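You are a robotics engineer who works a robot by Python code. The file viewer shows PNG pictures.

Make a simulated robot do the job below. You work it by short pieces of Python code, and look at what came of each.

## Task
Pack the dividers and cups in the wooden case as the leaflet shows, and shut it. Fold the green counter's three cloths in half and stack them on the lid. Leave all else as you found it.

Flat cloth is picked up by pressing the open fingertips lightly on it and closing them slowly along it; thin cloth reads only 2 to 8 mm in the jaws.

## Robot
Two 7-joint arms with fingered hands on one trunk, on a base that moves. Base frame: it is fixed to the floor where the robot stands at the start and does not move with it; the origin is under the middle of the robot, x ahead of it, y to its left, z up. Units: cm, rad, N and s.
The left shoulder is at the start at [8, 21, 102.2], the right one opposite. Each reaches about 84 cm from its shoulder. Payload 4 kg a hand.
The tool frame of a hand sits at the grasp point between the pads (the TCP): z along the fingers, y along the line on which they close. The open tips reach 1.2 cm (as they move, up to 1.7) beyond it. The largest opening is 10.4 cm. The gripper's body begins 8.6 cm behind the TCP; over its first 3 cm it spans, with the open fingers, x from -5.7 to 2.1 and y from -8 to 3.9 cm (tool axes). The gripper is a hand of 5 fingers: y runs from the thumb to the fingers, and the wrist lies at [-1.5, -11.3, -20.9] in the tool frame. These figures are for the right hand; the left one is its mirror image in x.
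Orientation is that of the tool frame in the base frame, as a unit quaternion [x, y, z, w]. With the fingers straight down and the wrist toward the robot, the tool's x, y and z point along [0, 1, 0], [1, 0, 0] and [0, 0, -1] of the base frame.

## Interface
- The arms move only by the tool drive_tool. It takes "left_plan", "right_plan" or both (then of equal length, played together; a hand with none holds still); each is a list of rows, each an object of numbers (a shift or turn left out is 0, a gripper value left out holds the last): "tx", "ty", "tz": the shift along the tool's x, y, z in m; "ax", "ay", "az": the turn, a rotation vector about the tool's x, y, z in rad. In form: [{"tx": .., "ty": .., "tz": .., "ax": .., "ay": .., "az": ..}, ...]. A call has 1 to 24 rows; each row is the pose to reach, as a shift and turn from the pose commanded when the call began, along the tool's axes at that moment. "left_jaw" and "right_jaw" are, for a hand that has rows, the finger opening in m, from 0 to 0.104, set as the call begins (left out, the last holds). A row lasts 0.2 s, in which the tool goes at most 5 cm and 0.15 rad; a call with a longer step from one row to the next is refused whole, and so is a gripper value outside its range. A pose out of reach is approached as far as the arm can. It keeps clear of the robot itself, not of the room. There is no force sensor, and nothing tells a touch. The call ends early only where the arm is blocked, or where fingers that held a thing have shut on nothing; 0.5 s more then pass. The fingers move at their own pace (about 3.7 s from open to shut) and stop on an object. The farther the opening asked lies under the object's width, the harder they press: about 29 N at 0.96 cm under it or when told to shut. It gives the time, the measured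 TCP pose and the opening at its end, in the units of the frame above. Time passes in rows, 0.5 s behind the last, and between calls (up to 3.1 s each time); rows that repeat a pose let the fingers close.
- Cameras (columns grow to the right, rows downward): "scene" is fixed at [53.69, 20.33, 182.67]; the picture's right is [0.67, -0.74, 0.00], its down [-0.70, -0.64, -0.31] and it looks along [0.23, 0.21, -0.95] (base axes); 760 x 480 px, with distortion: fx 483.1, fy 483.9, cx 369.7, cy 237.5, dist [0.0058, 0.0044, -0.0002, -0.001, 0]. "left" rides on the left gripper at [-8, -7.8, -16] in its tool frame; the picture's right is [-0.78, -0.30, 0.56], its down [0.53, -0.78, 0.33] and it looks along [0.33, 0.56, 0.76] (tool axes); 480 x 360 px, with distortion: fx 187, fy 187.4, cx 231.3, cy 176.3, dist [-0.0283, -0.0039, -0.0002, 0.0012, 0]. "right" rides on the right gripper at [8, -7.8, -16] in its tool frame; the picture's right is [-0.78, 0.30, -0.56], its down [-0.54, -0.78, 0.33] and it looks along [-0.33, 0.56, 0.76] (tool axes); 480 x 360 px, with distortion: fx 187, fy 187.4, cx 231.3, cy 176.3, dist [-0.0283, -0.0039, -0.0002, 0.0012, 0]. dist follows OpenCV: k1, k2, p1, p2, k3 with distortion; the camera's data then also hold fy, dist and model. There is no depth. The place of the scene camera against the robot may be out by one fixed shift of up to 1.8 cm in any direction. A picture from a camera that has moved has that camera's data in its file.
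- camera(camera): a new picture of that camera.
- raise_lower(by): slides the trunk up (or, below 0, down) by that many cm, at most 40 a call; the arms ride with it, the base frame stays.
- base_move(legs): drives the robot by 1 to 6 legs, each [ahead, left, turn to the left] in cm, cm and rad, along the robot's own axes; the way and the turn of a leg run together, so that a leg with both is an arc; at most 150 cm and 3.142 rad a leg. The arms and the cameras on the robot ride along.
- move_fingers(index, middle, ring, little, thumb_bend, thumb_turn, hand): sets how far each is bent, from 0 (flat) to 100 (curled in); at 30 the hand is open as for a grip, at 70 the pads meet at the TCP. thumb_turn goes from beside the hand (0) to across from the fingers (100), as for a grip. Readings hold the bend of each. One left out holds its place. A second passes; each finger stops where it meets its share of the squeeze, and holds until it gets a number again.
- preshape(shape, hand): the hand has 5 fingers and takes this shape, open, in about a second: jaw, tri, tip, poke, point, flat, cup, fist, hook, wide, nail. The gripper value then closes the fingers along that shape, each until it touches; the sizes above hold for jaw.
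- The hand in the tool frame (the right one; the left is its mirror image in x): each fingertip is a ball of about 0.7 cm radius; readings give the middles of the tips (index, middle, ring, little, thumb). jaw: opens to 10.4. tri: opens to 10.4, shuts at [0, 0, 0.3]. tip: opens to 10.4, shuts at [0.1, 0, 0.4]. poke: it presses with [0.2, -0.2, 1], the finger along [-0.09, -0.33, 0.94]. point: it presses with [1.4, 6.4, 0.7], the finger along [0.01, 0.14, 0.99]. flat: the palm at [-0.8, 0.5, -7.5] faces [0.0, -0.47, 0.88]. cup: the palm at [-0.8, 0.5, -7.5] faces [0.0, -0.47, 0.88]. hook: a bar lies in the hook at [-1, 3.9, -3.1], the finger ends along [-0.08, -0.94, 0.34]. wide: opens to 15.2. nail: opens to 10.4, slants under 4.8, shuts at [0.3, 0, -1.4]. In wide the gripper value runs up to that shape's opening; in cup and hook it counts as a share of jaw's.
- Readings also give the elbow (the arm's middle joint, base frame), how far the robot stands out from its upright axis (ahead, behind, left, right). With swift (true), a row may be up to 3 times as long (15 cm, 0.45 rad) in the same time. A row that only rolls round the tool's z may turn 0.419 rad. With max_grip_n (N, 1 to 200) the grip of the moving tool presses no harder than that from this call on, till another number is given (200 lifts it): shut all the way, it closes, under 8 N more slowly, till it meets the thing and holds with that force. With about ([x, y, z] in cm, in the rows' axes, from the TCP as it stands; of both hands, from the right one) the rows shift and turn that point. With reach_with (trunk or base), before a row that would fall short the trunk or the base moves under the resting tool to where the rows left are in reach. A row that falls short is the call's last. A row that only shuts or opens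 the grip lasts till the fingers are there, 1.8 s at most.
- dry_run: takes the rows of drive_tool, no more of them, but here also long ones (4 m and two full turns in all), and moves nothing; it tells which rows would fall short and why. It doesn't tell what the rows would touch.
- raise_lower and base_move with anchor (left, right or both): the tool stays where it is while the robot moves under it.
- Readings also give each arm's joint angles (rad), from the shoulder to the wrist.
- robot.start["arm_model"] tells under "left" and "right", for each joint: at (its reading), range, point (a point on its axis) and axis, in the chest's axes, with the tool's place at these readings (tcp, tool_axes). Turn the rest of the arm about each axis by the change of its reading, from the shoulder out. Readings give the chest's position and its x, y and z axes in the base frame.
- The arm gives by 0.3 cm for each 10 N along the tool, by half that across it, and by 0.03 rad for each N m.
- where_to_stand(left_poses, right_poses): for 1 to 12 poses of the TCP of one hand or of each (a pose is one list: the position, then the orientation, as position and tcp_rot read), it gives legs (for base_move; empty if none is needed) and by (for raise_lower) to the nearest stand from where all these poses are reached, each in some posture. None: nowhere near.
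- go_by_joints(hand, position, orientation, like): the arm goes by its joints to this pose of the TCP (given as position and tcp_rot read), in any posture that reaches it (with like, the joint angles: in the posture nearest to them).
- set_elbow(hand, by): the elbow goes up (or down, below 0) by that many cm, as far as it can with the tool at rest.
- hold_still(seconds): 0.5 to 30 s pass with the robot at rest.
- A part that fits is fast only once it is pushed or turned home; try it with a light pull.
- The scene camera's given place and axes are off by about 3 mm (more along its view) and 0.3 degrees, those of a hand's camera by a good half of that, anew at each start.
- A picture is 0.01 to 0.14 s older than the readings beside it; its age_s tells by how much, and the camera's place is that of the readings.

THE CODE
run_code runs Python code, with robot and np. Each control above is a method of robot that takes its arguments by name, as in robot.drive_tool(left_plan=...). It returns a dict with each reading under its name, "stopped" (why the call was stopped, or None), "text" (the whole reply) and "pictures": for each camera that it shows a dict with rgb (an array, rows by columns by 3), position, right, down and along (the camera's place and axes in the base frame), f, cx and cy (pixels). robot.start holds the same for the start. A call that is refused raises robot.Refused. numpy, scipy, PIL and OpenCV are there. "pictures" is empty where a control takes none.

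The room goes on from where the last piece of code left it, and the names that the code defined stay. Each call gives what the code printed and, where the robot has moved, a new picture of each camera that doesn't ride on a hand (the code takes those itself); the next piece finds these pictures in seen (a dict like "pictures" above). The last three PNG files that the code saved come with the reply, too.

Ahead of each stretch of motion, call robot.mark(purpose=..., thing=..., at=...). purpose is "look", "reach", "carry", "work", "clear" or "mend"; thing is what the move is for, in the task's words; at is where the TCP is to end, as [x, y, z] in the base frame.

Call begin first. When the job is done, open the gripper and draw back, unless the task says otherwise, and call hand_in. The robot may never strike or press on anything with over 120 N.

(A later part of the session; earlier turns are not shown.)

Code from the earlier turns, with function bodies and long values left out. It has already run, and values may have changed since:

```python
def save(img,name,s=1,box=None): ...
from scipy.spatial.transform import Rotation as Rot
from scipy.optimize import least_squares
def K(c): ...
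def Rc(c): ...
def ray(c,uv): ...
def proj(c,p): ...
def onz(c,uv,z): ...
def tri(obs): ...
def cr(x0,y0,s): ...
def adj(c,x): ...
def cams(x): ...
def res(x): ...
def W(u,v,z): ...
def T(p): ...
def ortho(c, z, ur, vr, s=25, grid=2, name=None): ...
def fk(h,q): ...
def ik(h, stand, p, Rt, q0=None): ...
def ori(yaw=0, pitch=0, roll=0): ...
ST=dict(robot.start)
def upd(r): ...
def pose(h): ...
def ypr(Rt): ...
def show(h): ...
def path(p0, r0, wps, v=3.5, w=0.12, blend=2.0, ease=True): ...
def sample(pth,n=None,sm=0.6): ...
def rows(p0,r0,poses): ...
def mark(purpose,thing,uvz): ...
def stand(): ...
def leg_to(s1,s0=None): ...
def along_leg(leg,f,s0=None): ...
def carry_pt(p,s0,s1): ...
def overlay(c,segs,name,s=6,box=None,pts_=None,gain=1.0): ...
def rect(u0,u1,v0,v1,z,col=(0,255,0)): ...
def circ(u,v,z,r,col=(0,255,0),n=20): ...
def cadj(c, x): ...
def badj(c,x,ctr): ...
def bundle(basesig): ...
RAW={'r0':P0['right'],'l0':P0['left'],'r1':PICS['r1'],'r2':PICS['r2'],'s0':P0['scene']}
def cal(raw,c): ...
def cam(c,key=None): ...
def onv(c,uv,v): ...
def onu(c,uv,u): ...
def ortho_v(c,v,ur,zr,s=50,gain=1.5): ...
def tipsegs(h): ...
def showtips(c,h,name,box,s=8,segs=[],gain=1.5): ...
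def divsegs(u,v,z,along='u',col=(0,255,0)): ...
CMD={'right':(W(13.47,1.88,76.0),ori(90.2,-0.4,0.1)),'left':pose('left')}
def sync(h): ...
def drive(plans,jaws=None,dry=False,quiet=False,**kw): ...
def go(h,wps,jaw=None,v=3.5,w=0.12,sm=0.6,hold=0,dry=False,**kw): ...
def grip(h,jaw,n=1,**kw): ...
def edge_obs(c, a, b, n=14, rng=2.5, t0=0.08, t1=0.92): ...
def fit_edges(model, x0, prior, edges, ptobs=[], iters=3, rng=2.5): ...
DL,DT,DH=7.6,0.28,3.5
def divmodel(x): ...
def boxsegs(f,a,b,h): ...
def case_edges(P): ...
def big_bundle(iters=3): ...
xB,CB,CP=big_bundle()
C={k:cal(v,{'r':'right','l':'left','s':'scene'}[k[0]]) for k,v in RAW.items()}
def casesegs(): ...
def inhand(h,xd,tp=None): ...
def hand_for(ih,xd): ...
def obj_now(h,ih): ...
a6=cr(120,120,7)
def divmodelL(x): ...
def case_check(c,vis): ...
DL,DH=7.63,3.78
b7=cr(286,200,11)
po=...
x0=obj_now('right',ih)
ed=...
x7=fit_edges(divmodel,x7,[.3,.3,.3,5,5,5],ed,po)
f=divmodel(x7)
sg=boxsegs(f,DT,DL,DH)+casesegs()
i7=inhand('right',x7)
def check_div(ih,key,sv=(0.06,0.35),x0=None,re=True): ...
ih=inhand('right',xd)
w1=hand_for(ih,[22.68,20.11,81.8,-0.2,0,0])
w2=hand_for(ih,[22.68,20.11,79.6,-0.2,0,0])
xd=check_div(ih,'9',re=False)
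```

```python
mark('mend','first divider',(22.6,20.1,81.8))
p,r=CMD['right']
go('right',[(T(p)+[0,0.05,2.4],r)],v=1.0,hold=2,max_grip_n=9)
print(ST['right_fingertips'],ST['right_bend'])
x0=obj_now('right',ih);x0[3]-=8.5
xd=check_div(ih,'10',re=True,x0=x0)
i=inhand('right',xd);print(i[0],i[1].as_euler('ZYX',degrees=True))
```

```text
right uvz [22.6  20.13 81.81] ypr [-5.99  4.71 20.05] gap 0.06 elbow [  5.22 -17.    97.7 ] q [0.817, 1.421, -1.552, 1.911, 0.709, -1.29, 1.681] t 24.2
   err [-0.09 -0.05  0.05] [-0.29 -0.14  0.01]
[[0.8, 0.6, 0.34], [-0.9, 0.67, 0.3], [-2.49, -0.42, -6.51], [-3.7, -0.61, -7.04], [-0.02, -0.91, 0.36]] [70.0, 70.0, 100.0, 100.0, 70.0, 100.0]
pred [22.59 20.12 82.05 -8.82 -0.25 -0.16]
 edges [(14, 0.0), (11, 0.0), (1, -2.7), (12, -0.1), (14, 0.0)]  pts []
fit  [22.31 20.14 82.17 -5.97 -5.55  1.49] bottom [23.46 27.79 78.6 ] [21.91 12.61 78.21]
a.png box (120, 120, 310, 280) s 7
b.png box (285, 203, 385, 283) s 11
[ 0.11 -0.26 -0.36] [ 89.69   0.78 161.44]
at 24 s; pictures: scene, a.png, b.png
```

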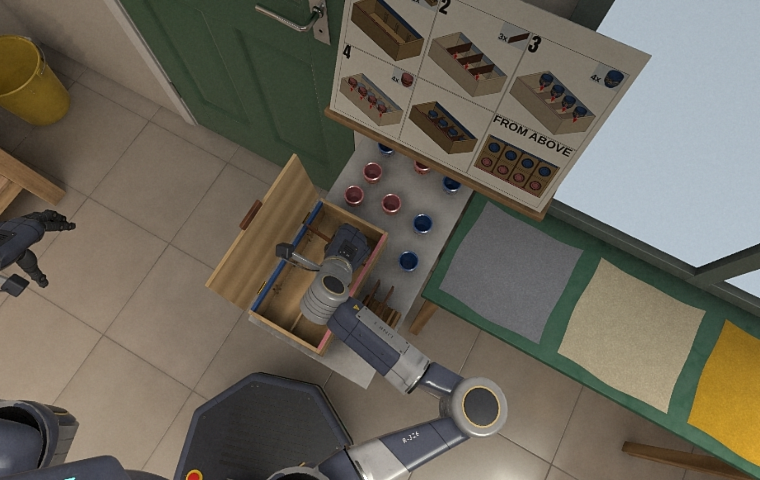

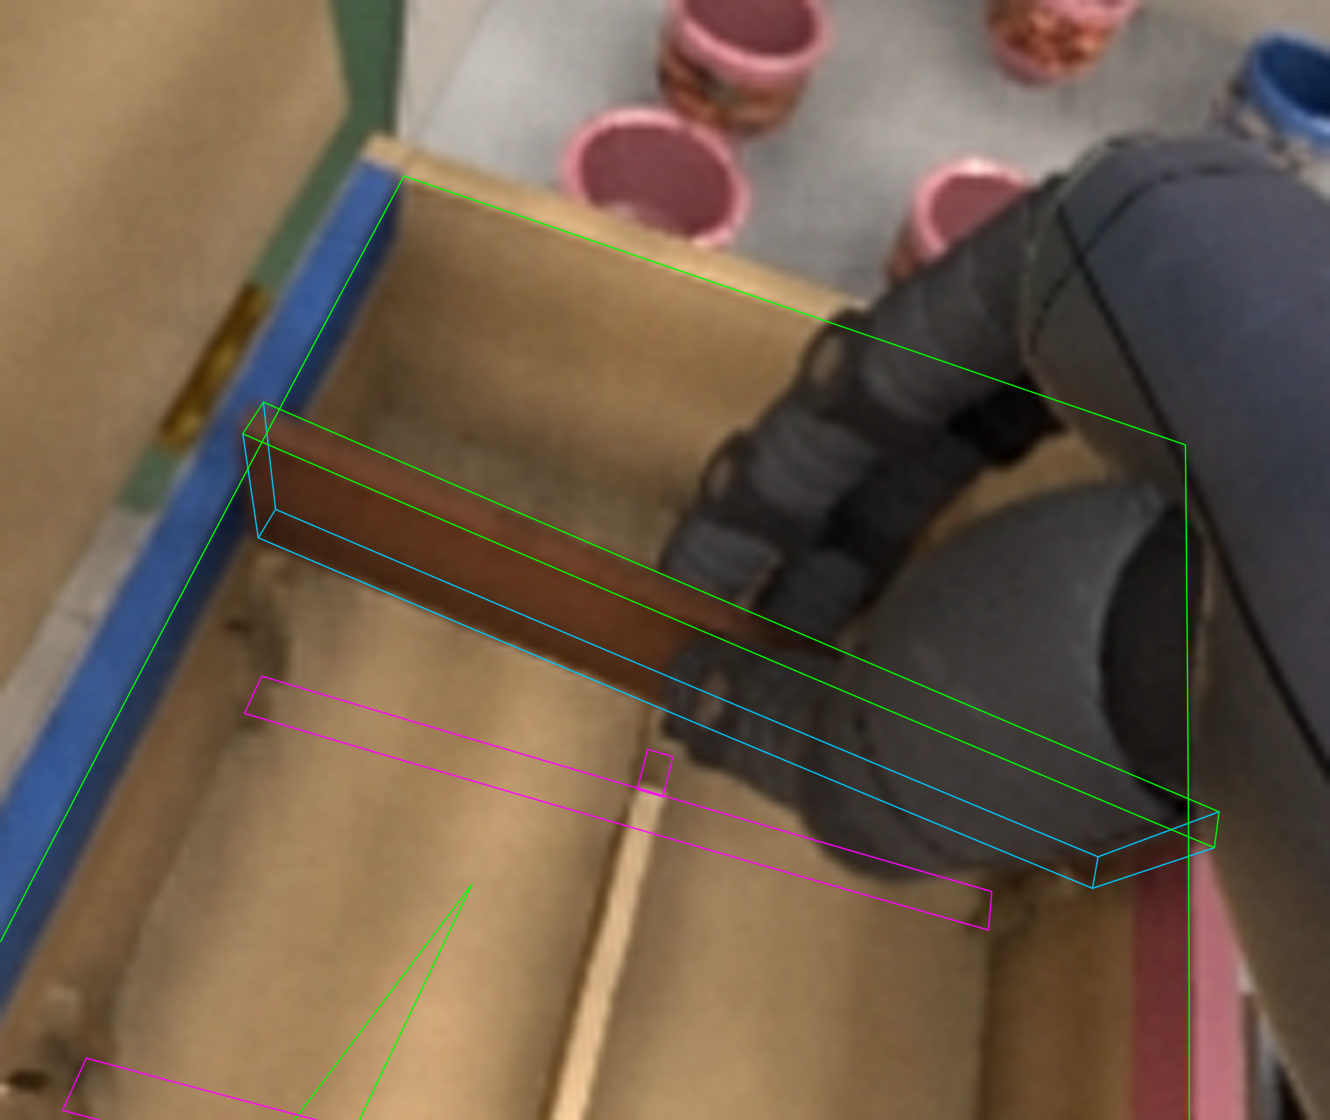

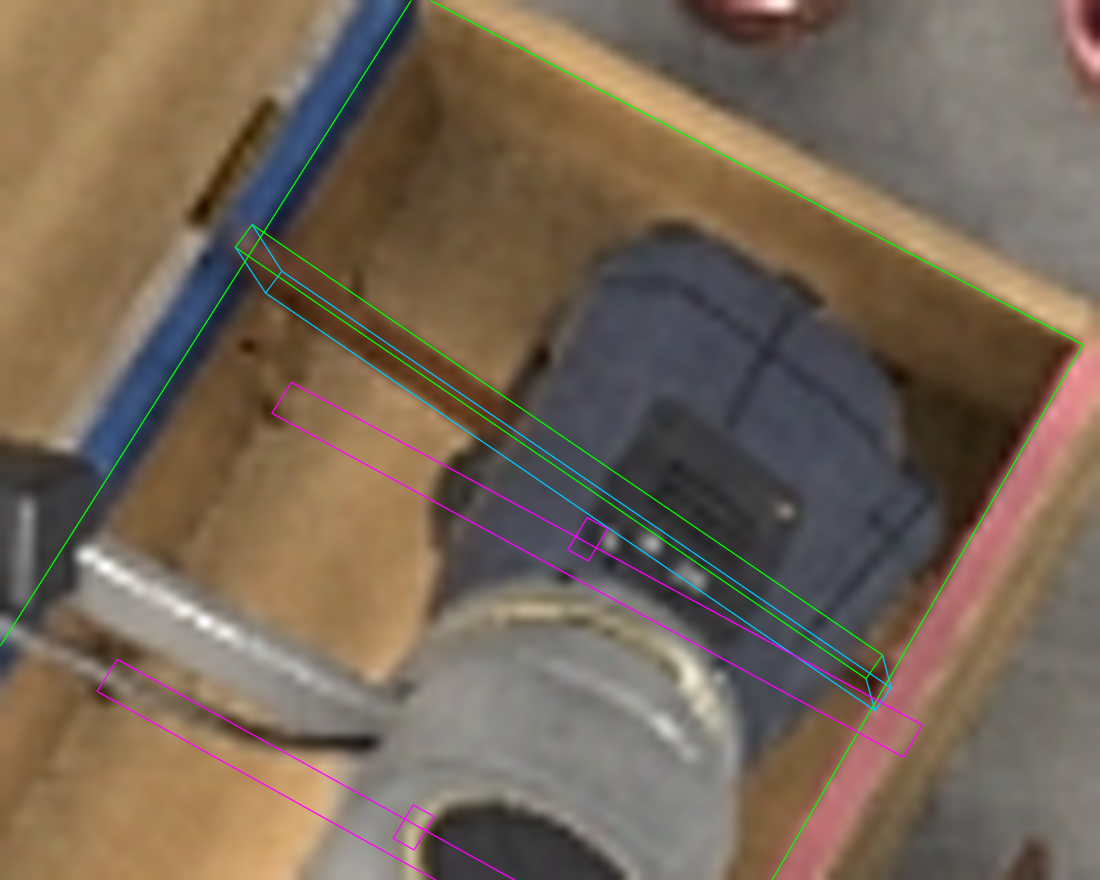

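```python
ih=i
w1=hand_for(ih,[22.74,20.15,81.75,-0.2,0,0]);print(np.array(w1[0]),ypr(w1[1]))
go('right',[w1],v=1,w=0.06,hold=2)
print(ST['right_fingertips'],ST['right_bend'])
xd=check_div(ih,'11',re=False)
i=inhand('right',xd);print(i[0],i[1].as_euler('ZYX',degrees=True))
```

```text
[22.99 20.16 81.37] [-0.25 -0.84 18.56]
right uvz [22.93 20.1  81.41] ypr [-0.5  -0.44 18.48] gap 0.06 elbow [  5.15 -17.29  98.6 ] q [0.827, 1.456, -1.527, 1.826, 0.897, -1.213, 1.496] t 25.5
   err [-0.06 -0.06  0.04] [-0.46 -0.07  0.12]
[[0.8, 0.6, 0.34], [-0.9, 0.67, 0.3], [-2.49, -0.42, -6.51], [-3.7, -0.61, -7.04], [-0.02, -0.91, 0.36]] [70.0, 70.0, 100.0, 100.0, 70.0, 100.0]
pred [22.68 20.09 81.79 -0.46 -0.4  -0.08]
 edges [(14, -0.1), (12, -0.0), (12, -0.0), (10, -0.0), (14, 0.1)]  pts []
fit  [22.74 20.19 81.71  0.29 -0.69 -0.1 ] bottom [22.75 27.81 77.92] [22.83 12.55 77.94]
a.png box (120, 120, 310, 280) s 7
b.png box (285, 202, 385, 282) s 11
[ 0.17 -0.19 -0.26] [ 88.89   0.82 161.41]
at 26 s; pictures: scene, a.png, b.png
```

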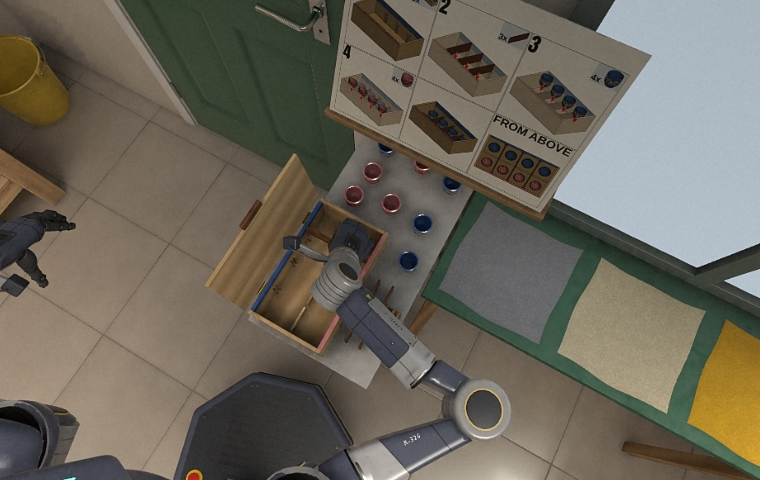

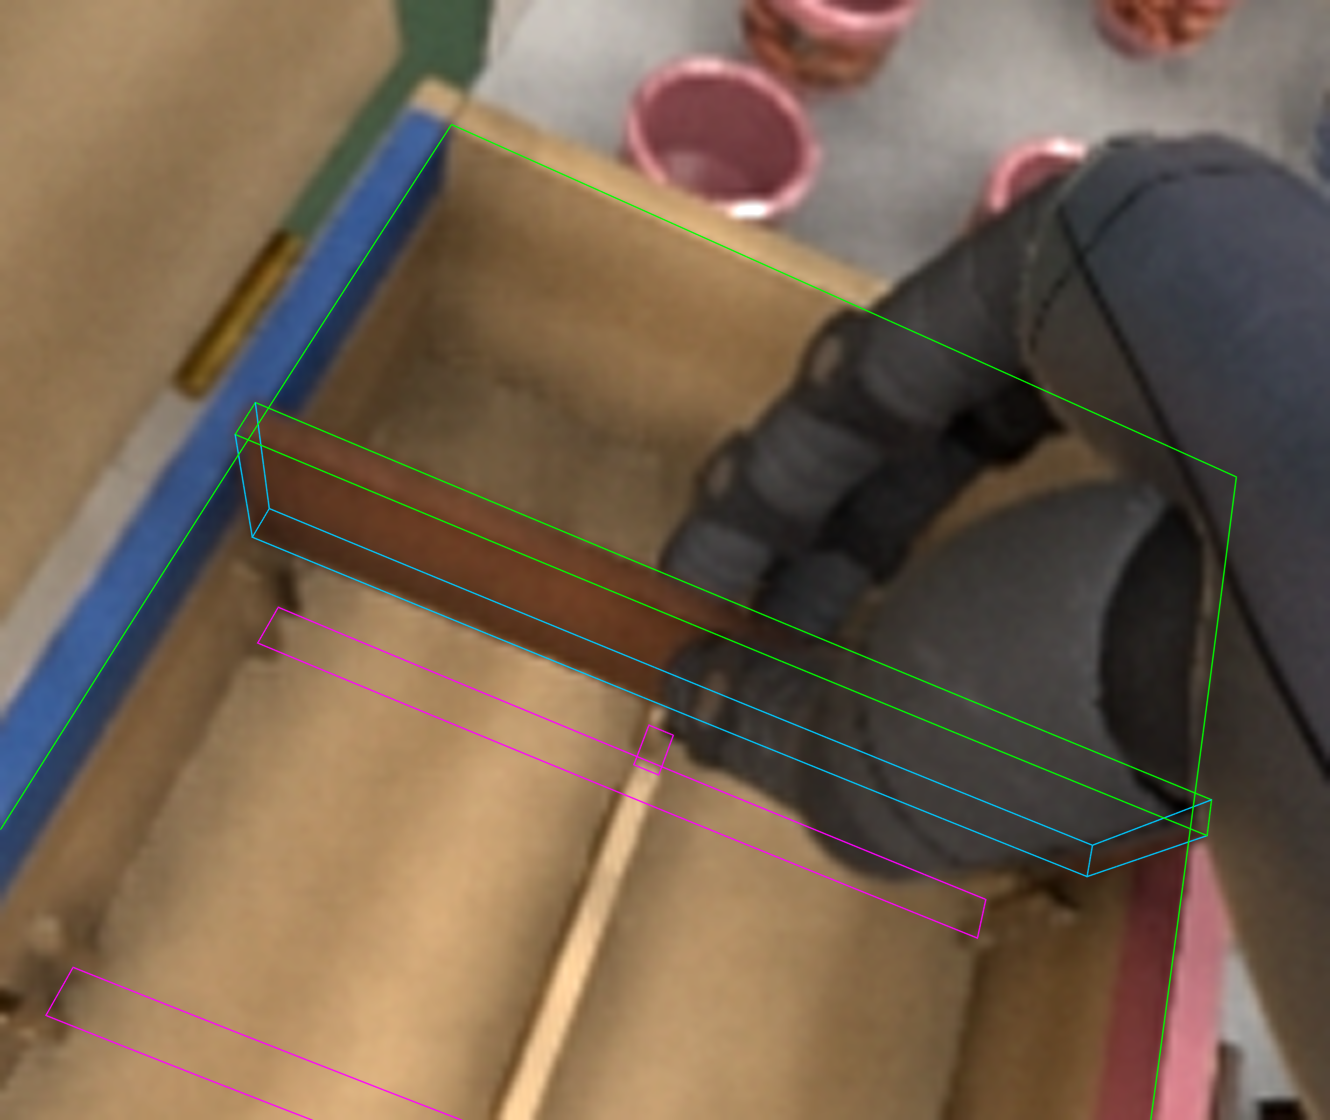

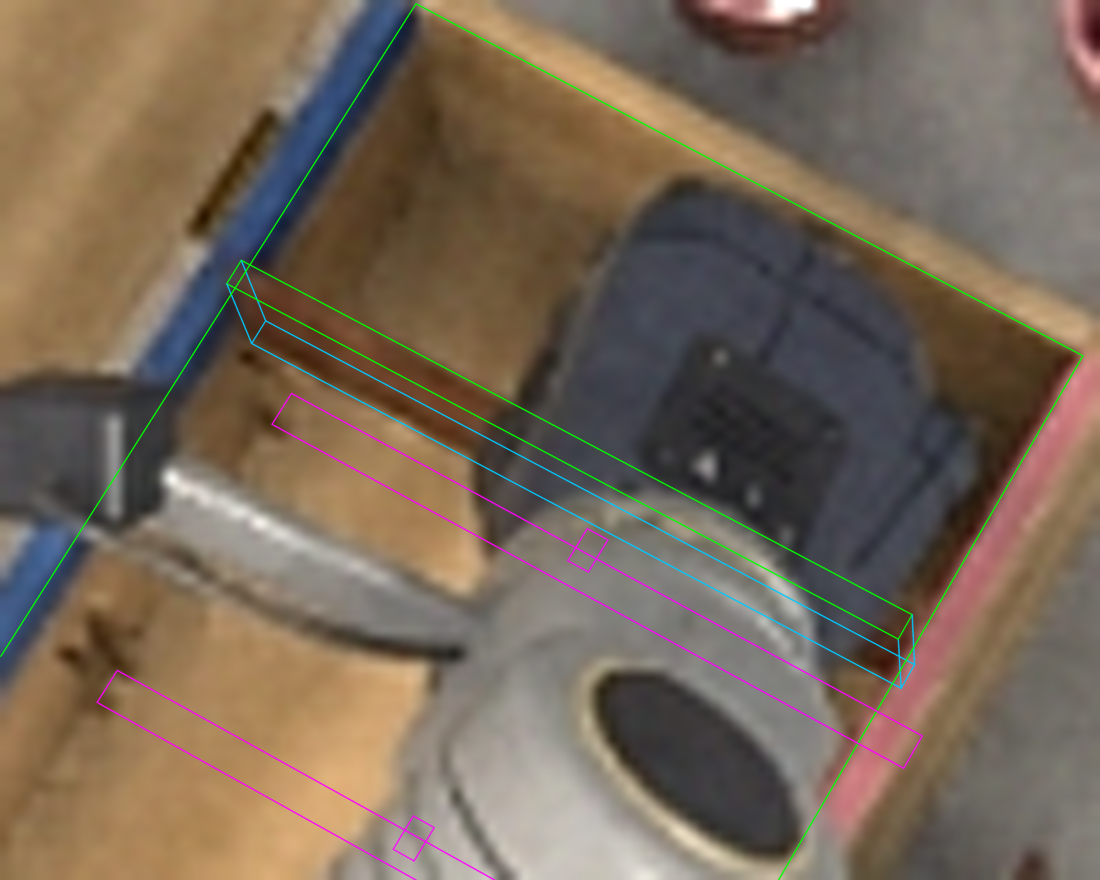

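```python
ih=i
p,r=CMD['right']
mark('carry','first divider',(22.9,20.1,76.5))
go('right',[(T(p)+[-0.05,-0.02,-2.4],r)],v=0.8,hold=1)
print(ST['right_fingertips'])
xd=check_div(ih,'12',re=False)
```

```text
right uvz [22.93 20.05 78.98] ypr [-0.5  -0.44 18.48] gap 0.06 elbow [  4.83 -17.32  97.  ] q [0.834, 1.4, -1.576, 1.819, 0.827, -1.18, 1.508] t 26.9
   err [-0.01 -0.09  0.01] [-0.46 -0.07  0.12]
[[0.8, 0.6, 0.34], [-0.9, 0.67, 0.3], [-2.49, -0.42, -6.51], [-3.7, -0.61, -7.04], [-0.02, -0.91, 0.36]]
pred [22.74 20.14 79.28  0.29 -0.69 -0.1 ]
 edges [(14, -0.1), (14, -0.0), (9, -0.0), (12, -0.1), (14, 0.1)]  pts []
fit  [22.76 20.28 79.31 -0.11 -0.48 -0.56] bottom [22.81 27.87 75.45] [22.78 12.61 75.6 ]
a.png box (120, 120, 310, 280) s 7
b.png box (286, 205, 386, 285) s 11
at 27 s; pictures: scene, a.png, b.png
```

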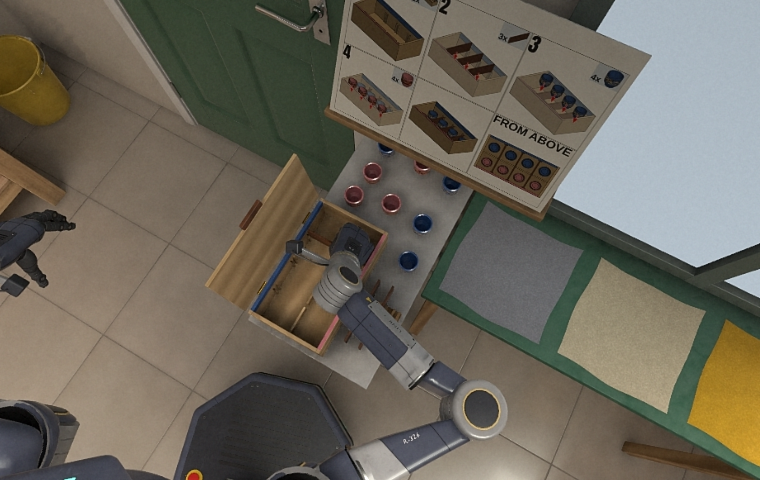

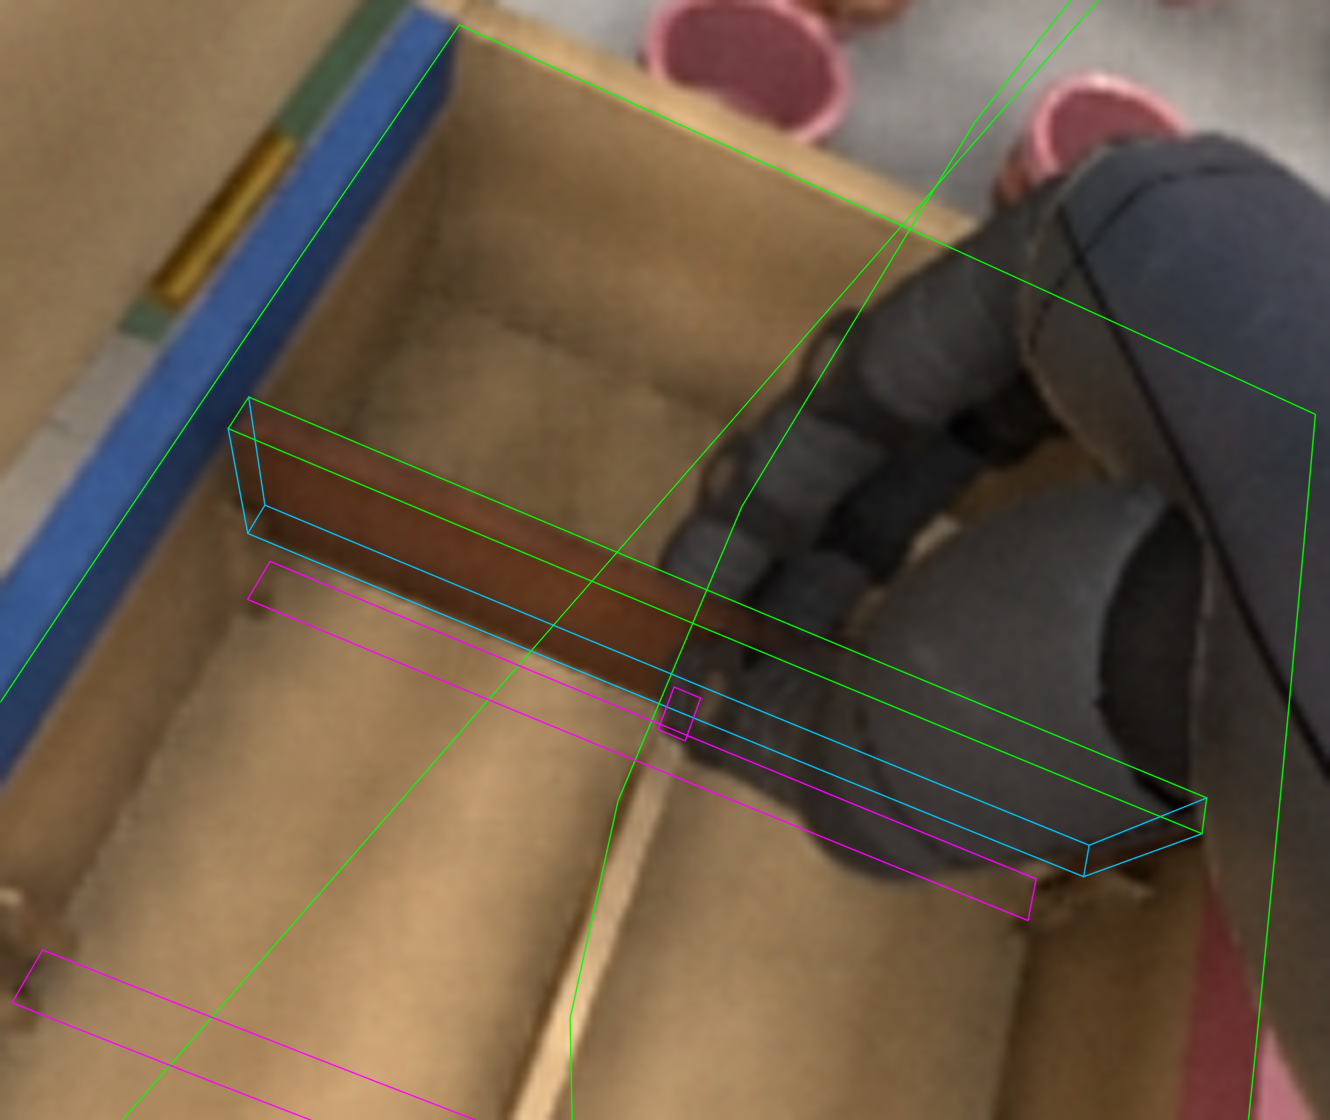

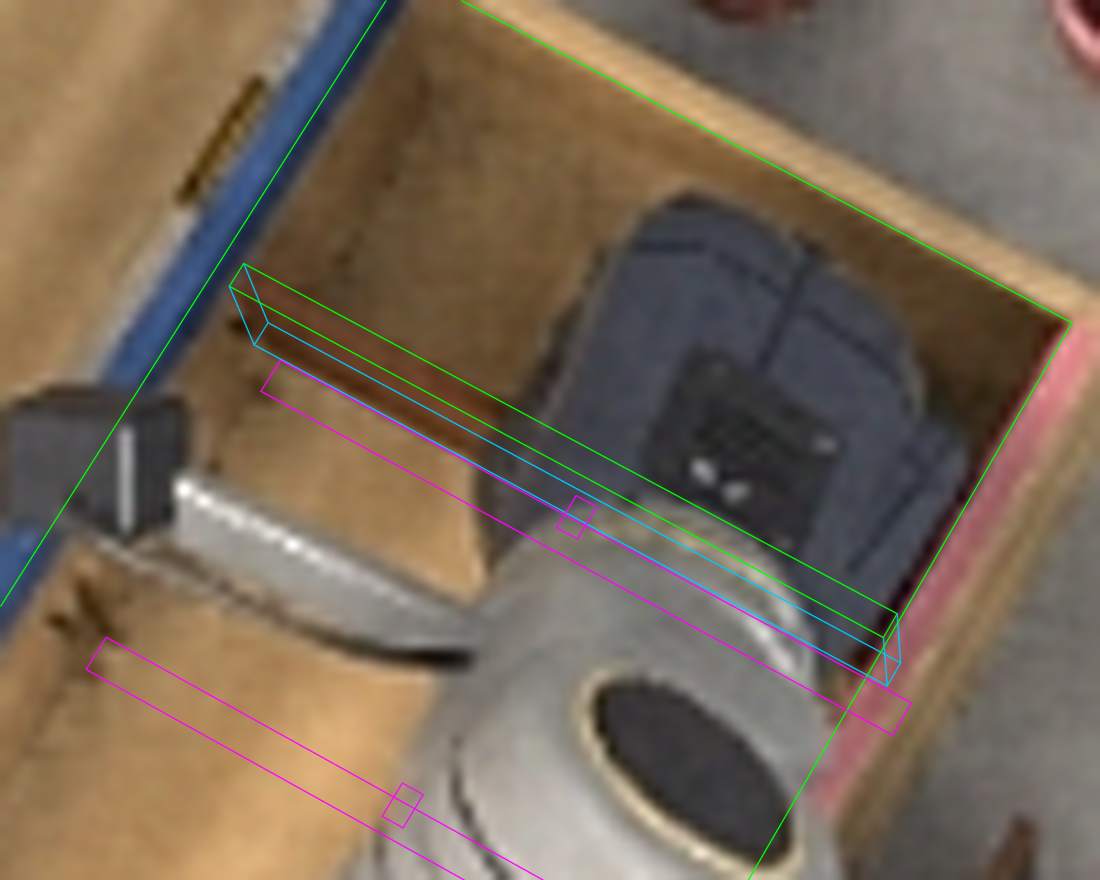

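```python
ih=inhand('right',xd)
p,r=CMD['right']
go('right',[(T(p)+[-0.04,0.02,-2.7],r)],v=0.8,hold=1)
print(ST['right_fingertips'])
_proj=proj
def proj(c,p):
    p=np.atleast_2d(np.array(p,float));uv=np.atleast_2d(_proj(c,p));q=(p-c['position'])@Rc(c).T
    uv[(q[:,0]**2+q[:,1]**2)>3.5*q[:,2]**2]=np.nan
    return uv if len(uv)>1 else uv[0]
xd=check_div(ih,'13',re=False)
```

```text
right uvz [22.9  20.04 76.44] ypr [-0.53 -0.28 18.46] gap 0.17 elbow [  4.52 -17.34  95.9 ] q [0.838, 1.356, -1.637, 1.806, 0.757, -1.134, 1.534] t 28.4
   err [-0.   -0.12  0.17] [-0.62 -0.09  0.09]
[[0.8, 0.6, 0.34], [-0.9, 0.67, 0.3], [-2.49, -0.42, -6.51], [-3.7, -0.61, -7.04], [-0.02, -0.91, 0.36]]
pred [22.73 20.26 76.76 -0.14 -0.64 -0.58]
 edges [(14, -0.1), (14, 0.0), (14, 0.0), (13, -0.1), (14, 0.1)]  pts []
fit  [22.76 20.2  76.66 -0.79  0.23 -0.36] bottom [22.85 27.81 72.83] [22.64 12.55 72.92]
a.png box (120, 120, 310, 280) s 7
b.png box (287, 208, 387, 288) s 11
at 28 s; pictures: scene, a.png, b.png
```

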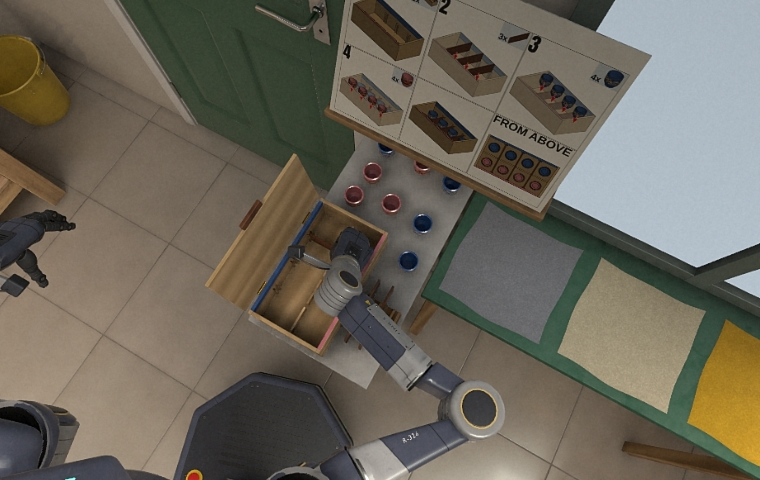

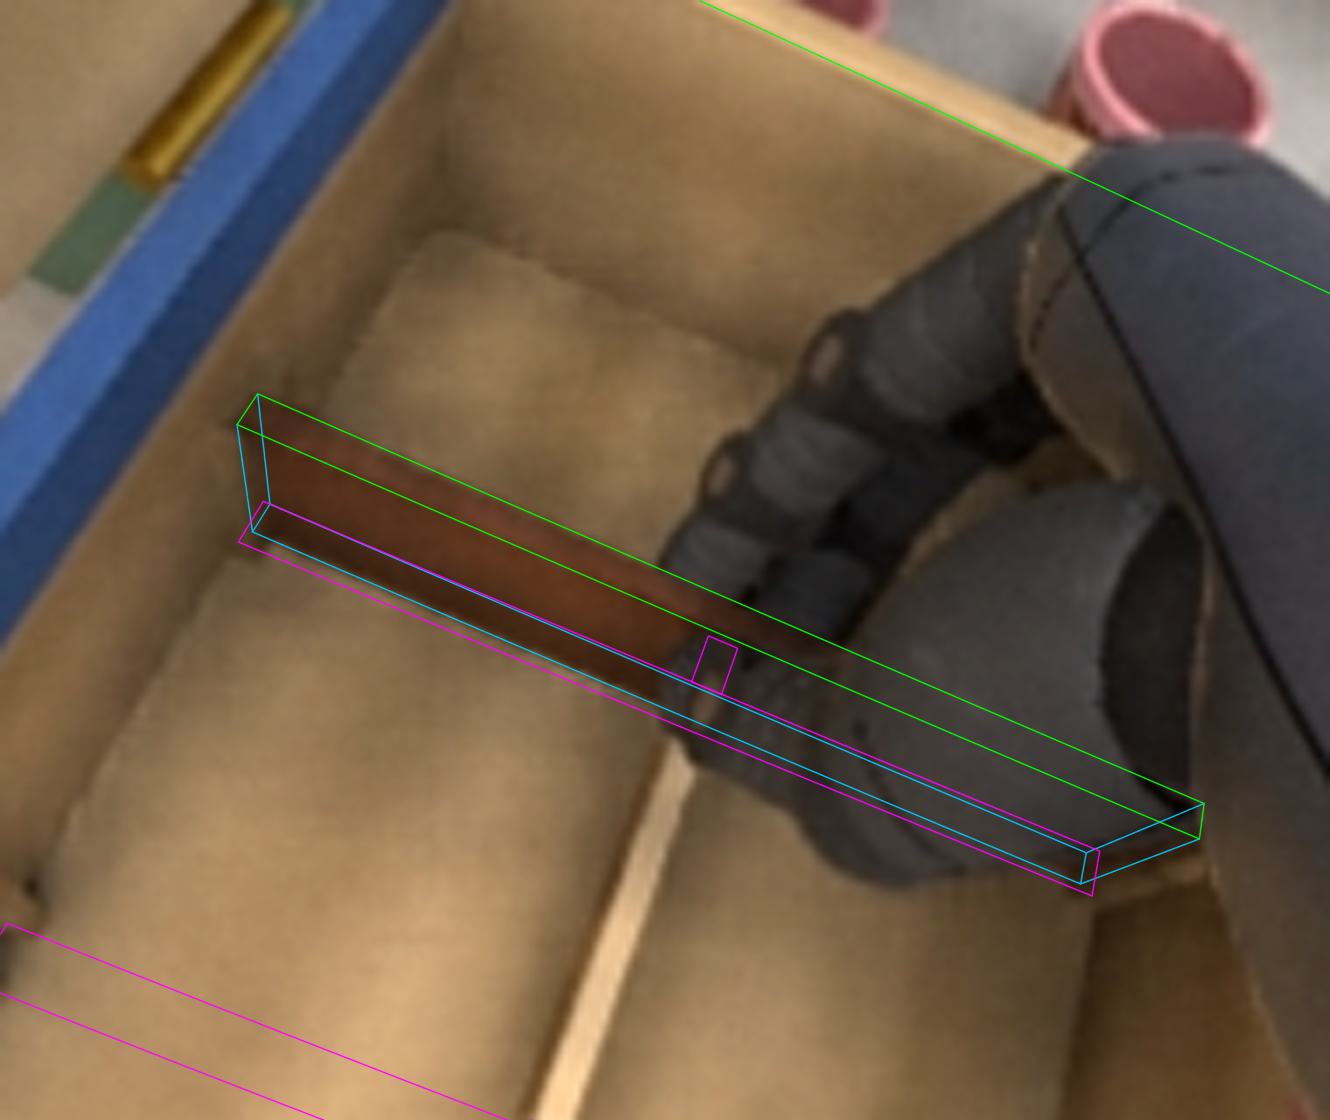

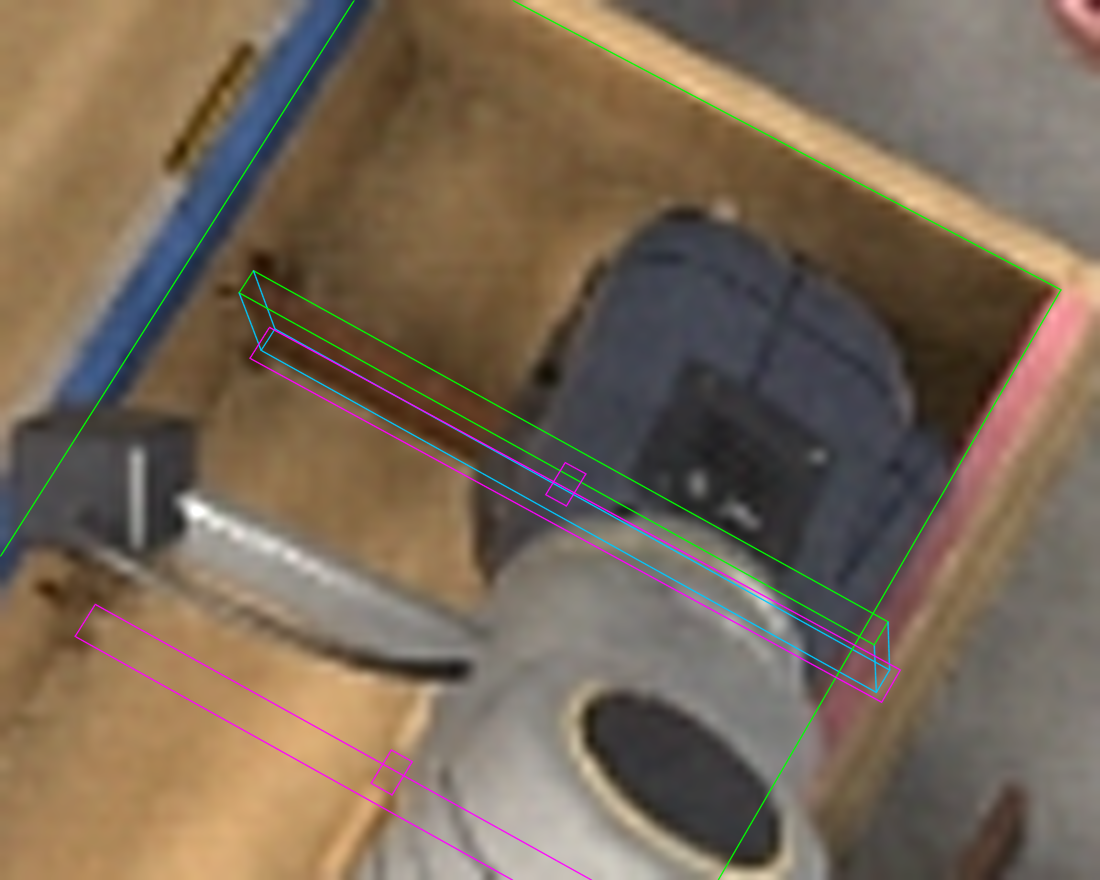

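```python
mark('work','first divider',(22.9,20.1,76.2))
pS,rS=CMD['right']
go('right',[(T(pS)+[0,0,-1.2],rS)],v=0.3,hold=1,max_grip_n=30)
print(ST['right_fingertips'])
xd2=check_div(ih,'14',re=False,x0=xd)
```

```text
right uvz [22.77 20.18 76.28] ypr [-0.25 -0.45 18.74] gap 0.0 elbow [  4.54 -17.25  95.6 ] q [0.836, 1.346, -1.637, 1.796, 0.757, -1.124, 1.522] t 29.9
   err [-0.14  0.01  1.21] [-0.37  0.18 -0.12]
[[1.09, 0.53, 0.34], [-0.79, 0.54, 0.28], [-2.54, -0.53, -6.62], [-3.69, -0.5, -7.06], [0.27, -0.84, 0.21]]
pred [22.76 20.2  76.66 -0.79  0.23 -0.36]
 edges [(14, -0.0), (14, -0.0), (1, 0.0), (11, -0.1), (14, 0.0)]  pts []
fit  [22.68 20.14 76.6   0.53  0.51 -0.16] bottom [22.57 27.75 72.8 ] [22.72 12.49 72.85]
a.png box (120, 120, 310, 280) s 7
b.png box (287, 209, 387, 289) s 11
at 31 s; pictures: scene, a.png, b.png
```

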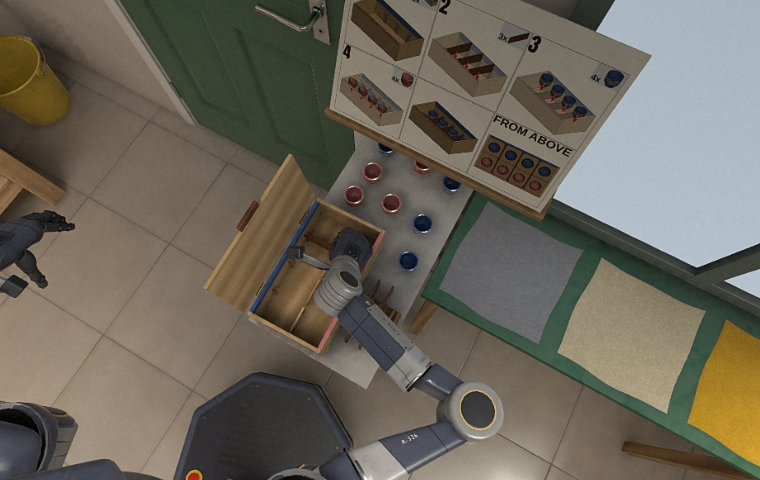

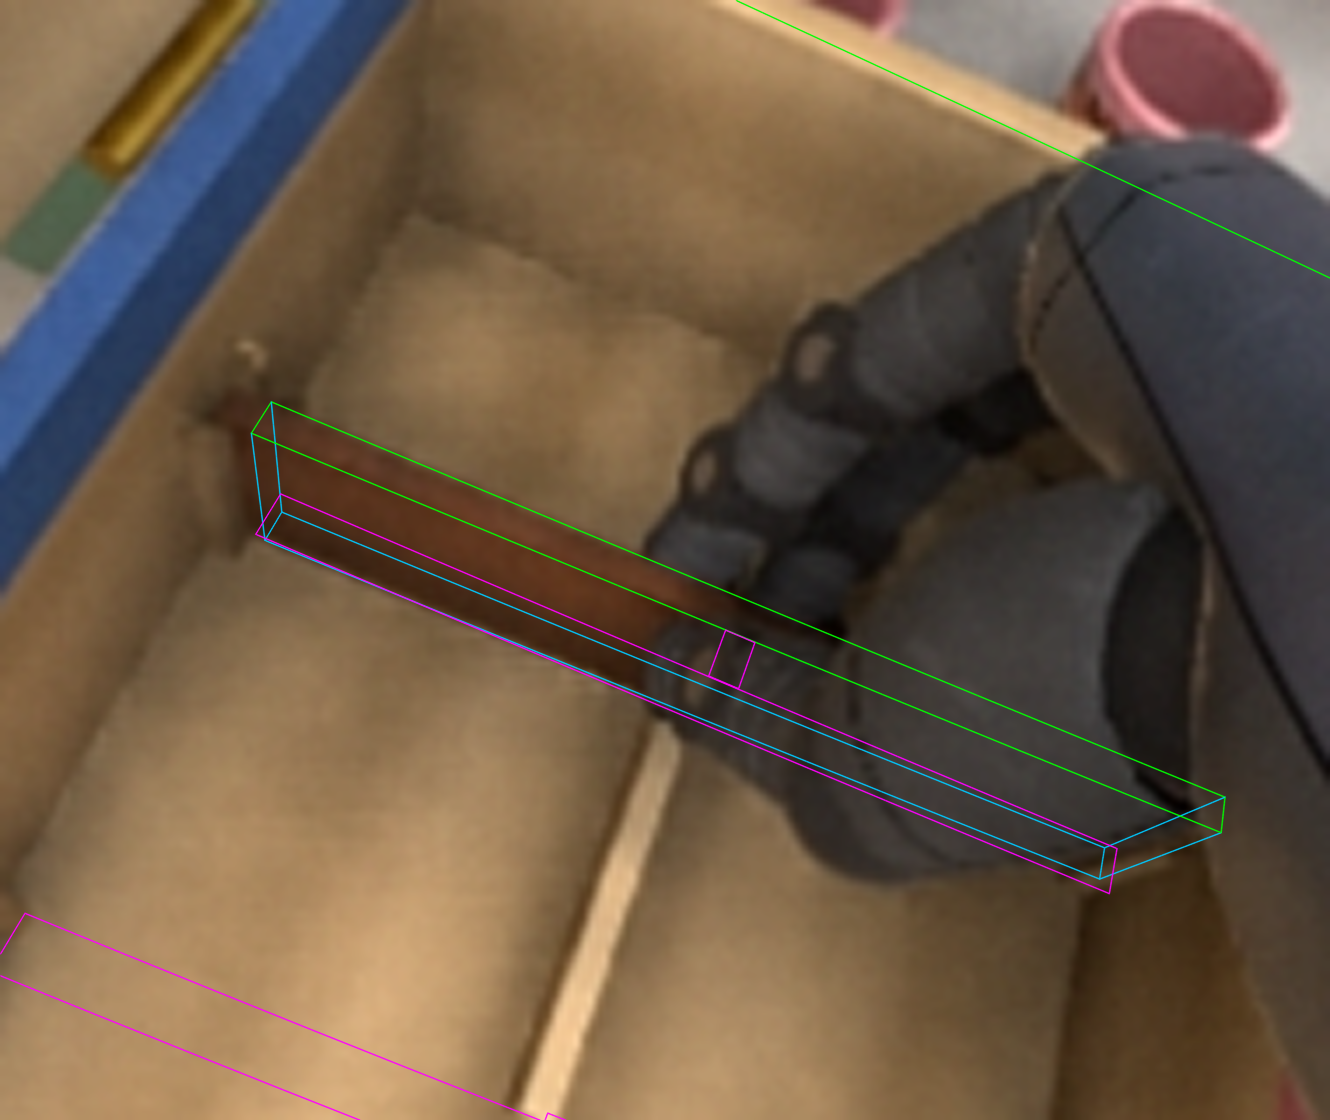

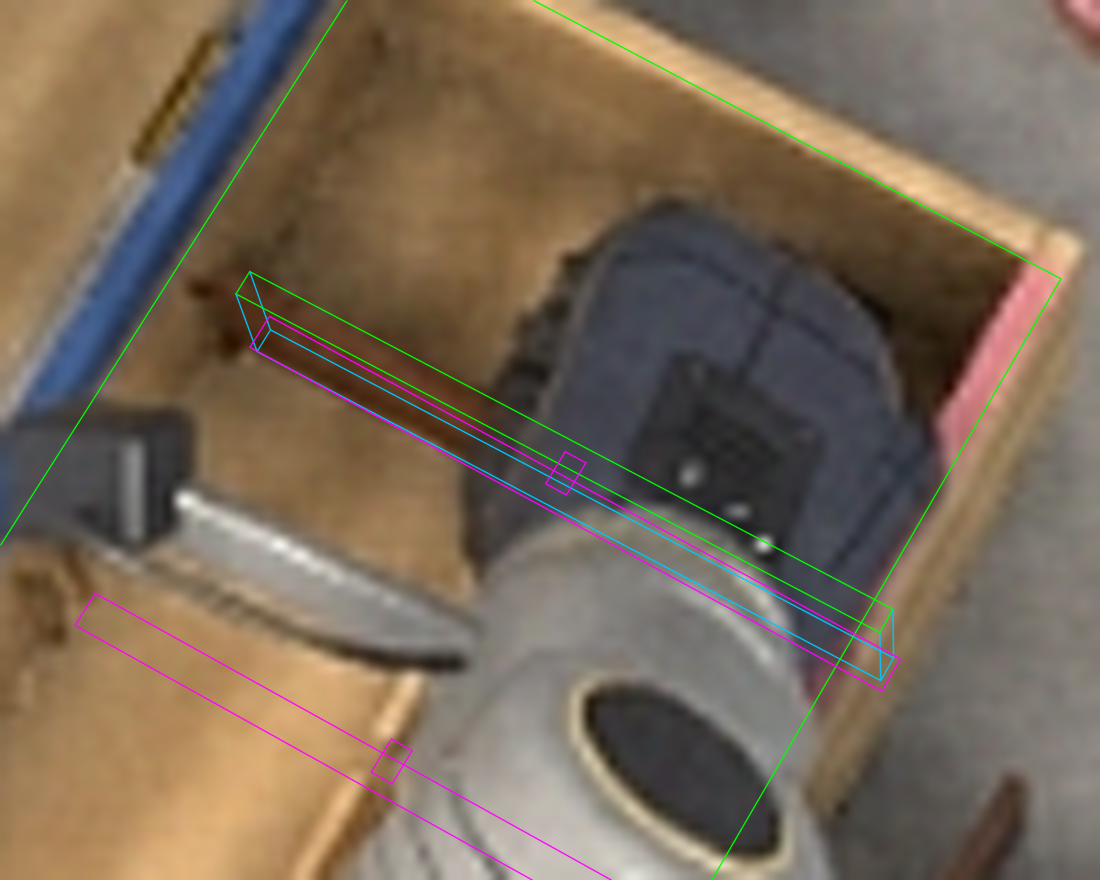

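```python
mark('work','first divider',(22.8,20.3,77.0))
go('right',[(T(pS)+[-0.08,0.15,0.1],rS),(T(pS)+[-0.08,0.15,0.8],rS)],v=0.5,hold=1,max_grip_n=9)
print(ST['right_fingertips'])
def fit_case(cs,vis,rng=3):
    # refit uc,vc,yaw of the case
    def mod(x):
        r=Rot.from_euler('z',x[2],degrees=True);return lambda p:W(*(np.array([x[0],x[1],0])+r.apply(p)))
    P_=dict(CP,uc=0,vc=0,yaw=0);ce={k:(T(a),T(b)) for k,(a,b) in case_edges(P_).items()}
    ed=[(c,*ce[e],*t) for c,v in zip(cs,vis) for e,t in v.items()]
    x=fit_edges(mod,[CP['uc'],CP['vc'],CP['yaw']],[1,1,3],ed,rng=rng);CP.update(uc=x[0],vc=x[1],yaw=x[2]);print('case',x)
s=cam('scene');CP.update(vc=20.55,yaw=1.0,uc=15.55)
fit_case([s],[{'fo':(.05,.95),'ni':(.1,.9),'no':(.5,.95),'bo':(.05,.3),'bl':(.75,.95),'po':(.03,.2),'pi':(.03,.2)}])
x0=obj_now('right',ih);x0[1]+=0.2
xd2=check_div(ih,'15',re=False,x0=x0)
```

```text
right uvz [22.75 20.22 77.08] ypr [-0.45 -0.78 18.36] gap 0.11 elbow [  4.78 -17.1   96.  ] q [0.829, 1.361, -1.611, 1.808, 0.782, -1.162, 1.52] t 32.8
   err [-0.07 -0.09  0.01] [-0.13 -0.2   0.17]
[[0.93, 0.55, 0.44], [-0.8, 0.69, 0.39], [-2.43, -0.38, -6.62], [-3.74, -0.5, -7.09], [0.22, -0.88, 0.32]]
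 edges [(14, 0.1), (14, -0.1), (14, 0.1), (14, -0.2), (14, 0.0), (14, -0.0), (14, 0.1)]  pts []
case [15.41 20.42  1.63]
pred [22.59 20.64 77.41 -0.06 -0.14 -0.68]
 edges [(14, -0.1), (14, 0.1), (12, -0.1), (12, 0.0), (14, 0.0)]  pts []
fit  [22.62 20.78 77.46 -1.56  1.66 -4.5 ] bottom [22.69 28.09 73.1 ] [22.31 12.88 74.29]
a.png box (120, 120, 310, 280) s 7
b.png box (284, 207, 384, 287) s 11
at 33 s; pictures: scene, a.png, b.png
```

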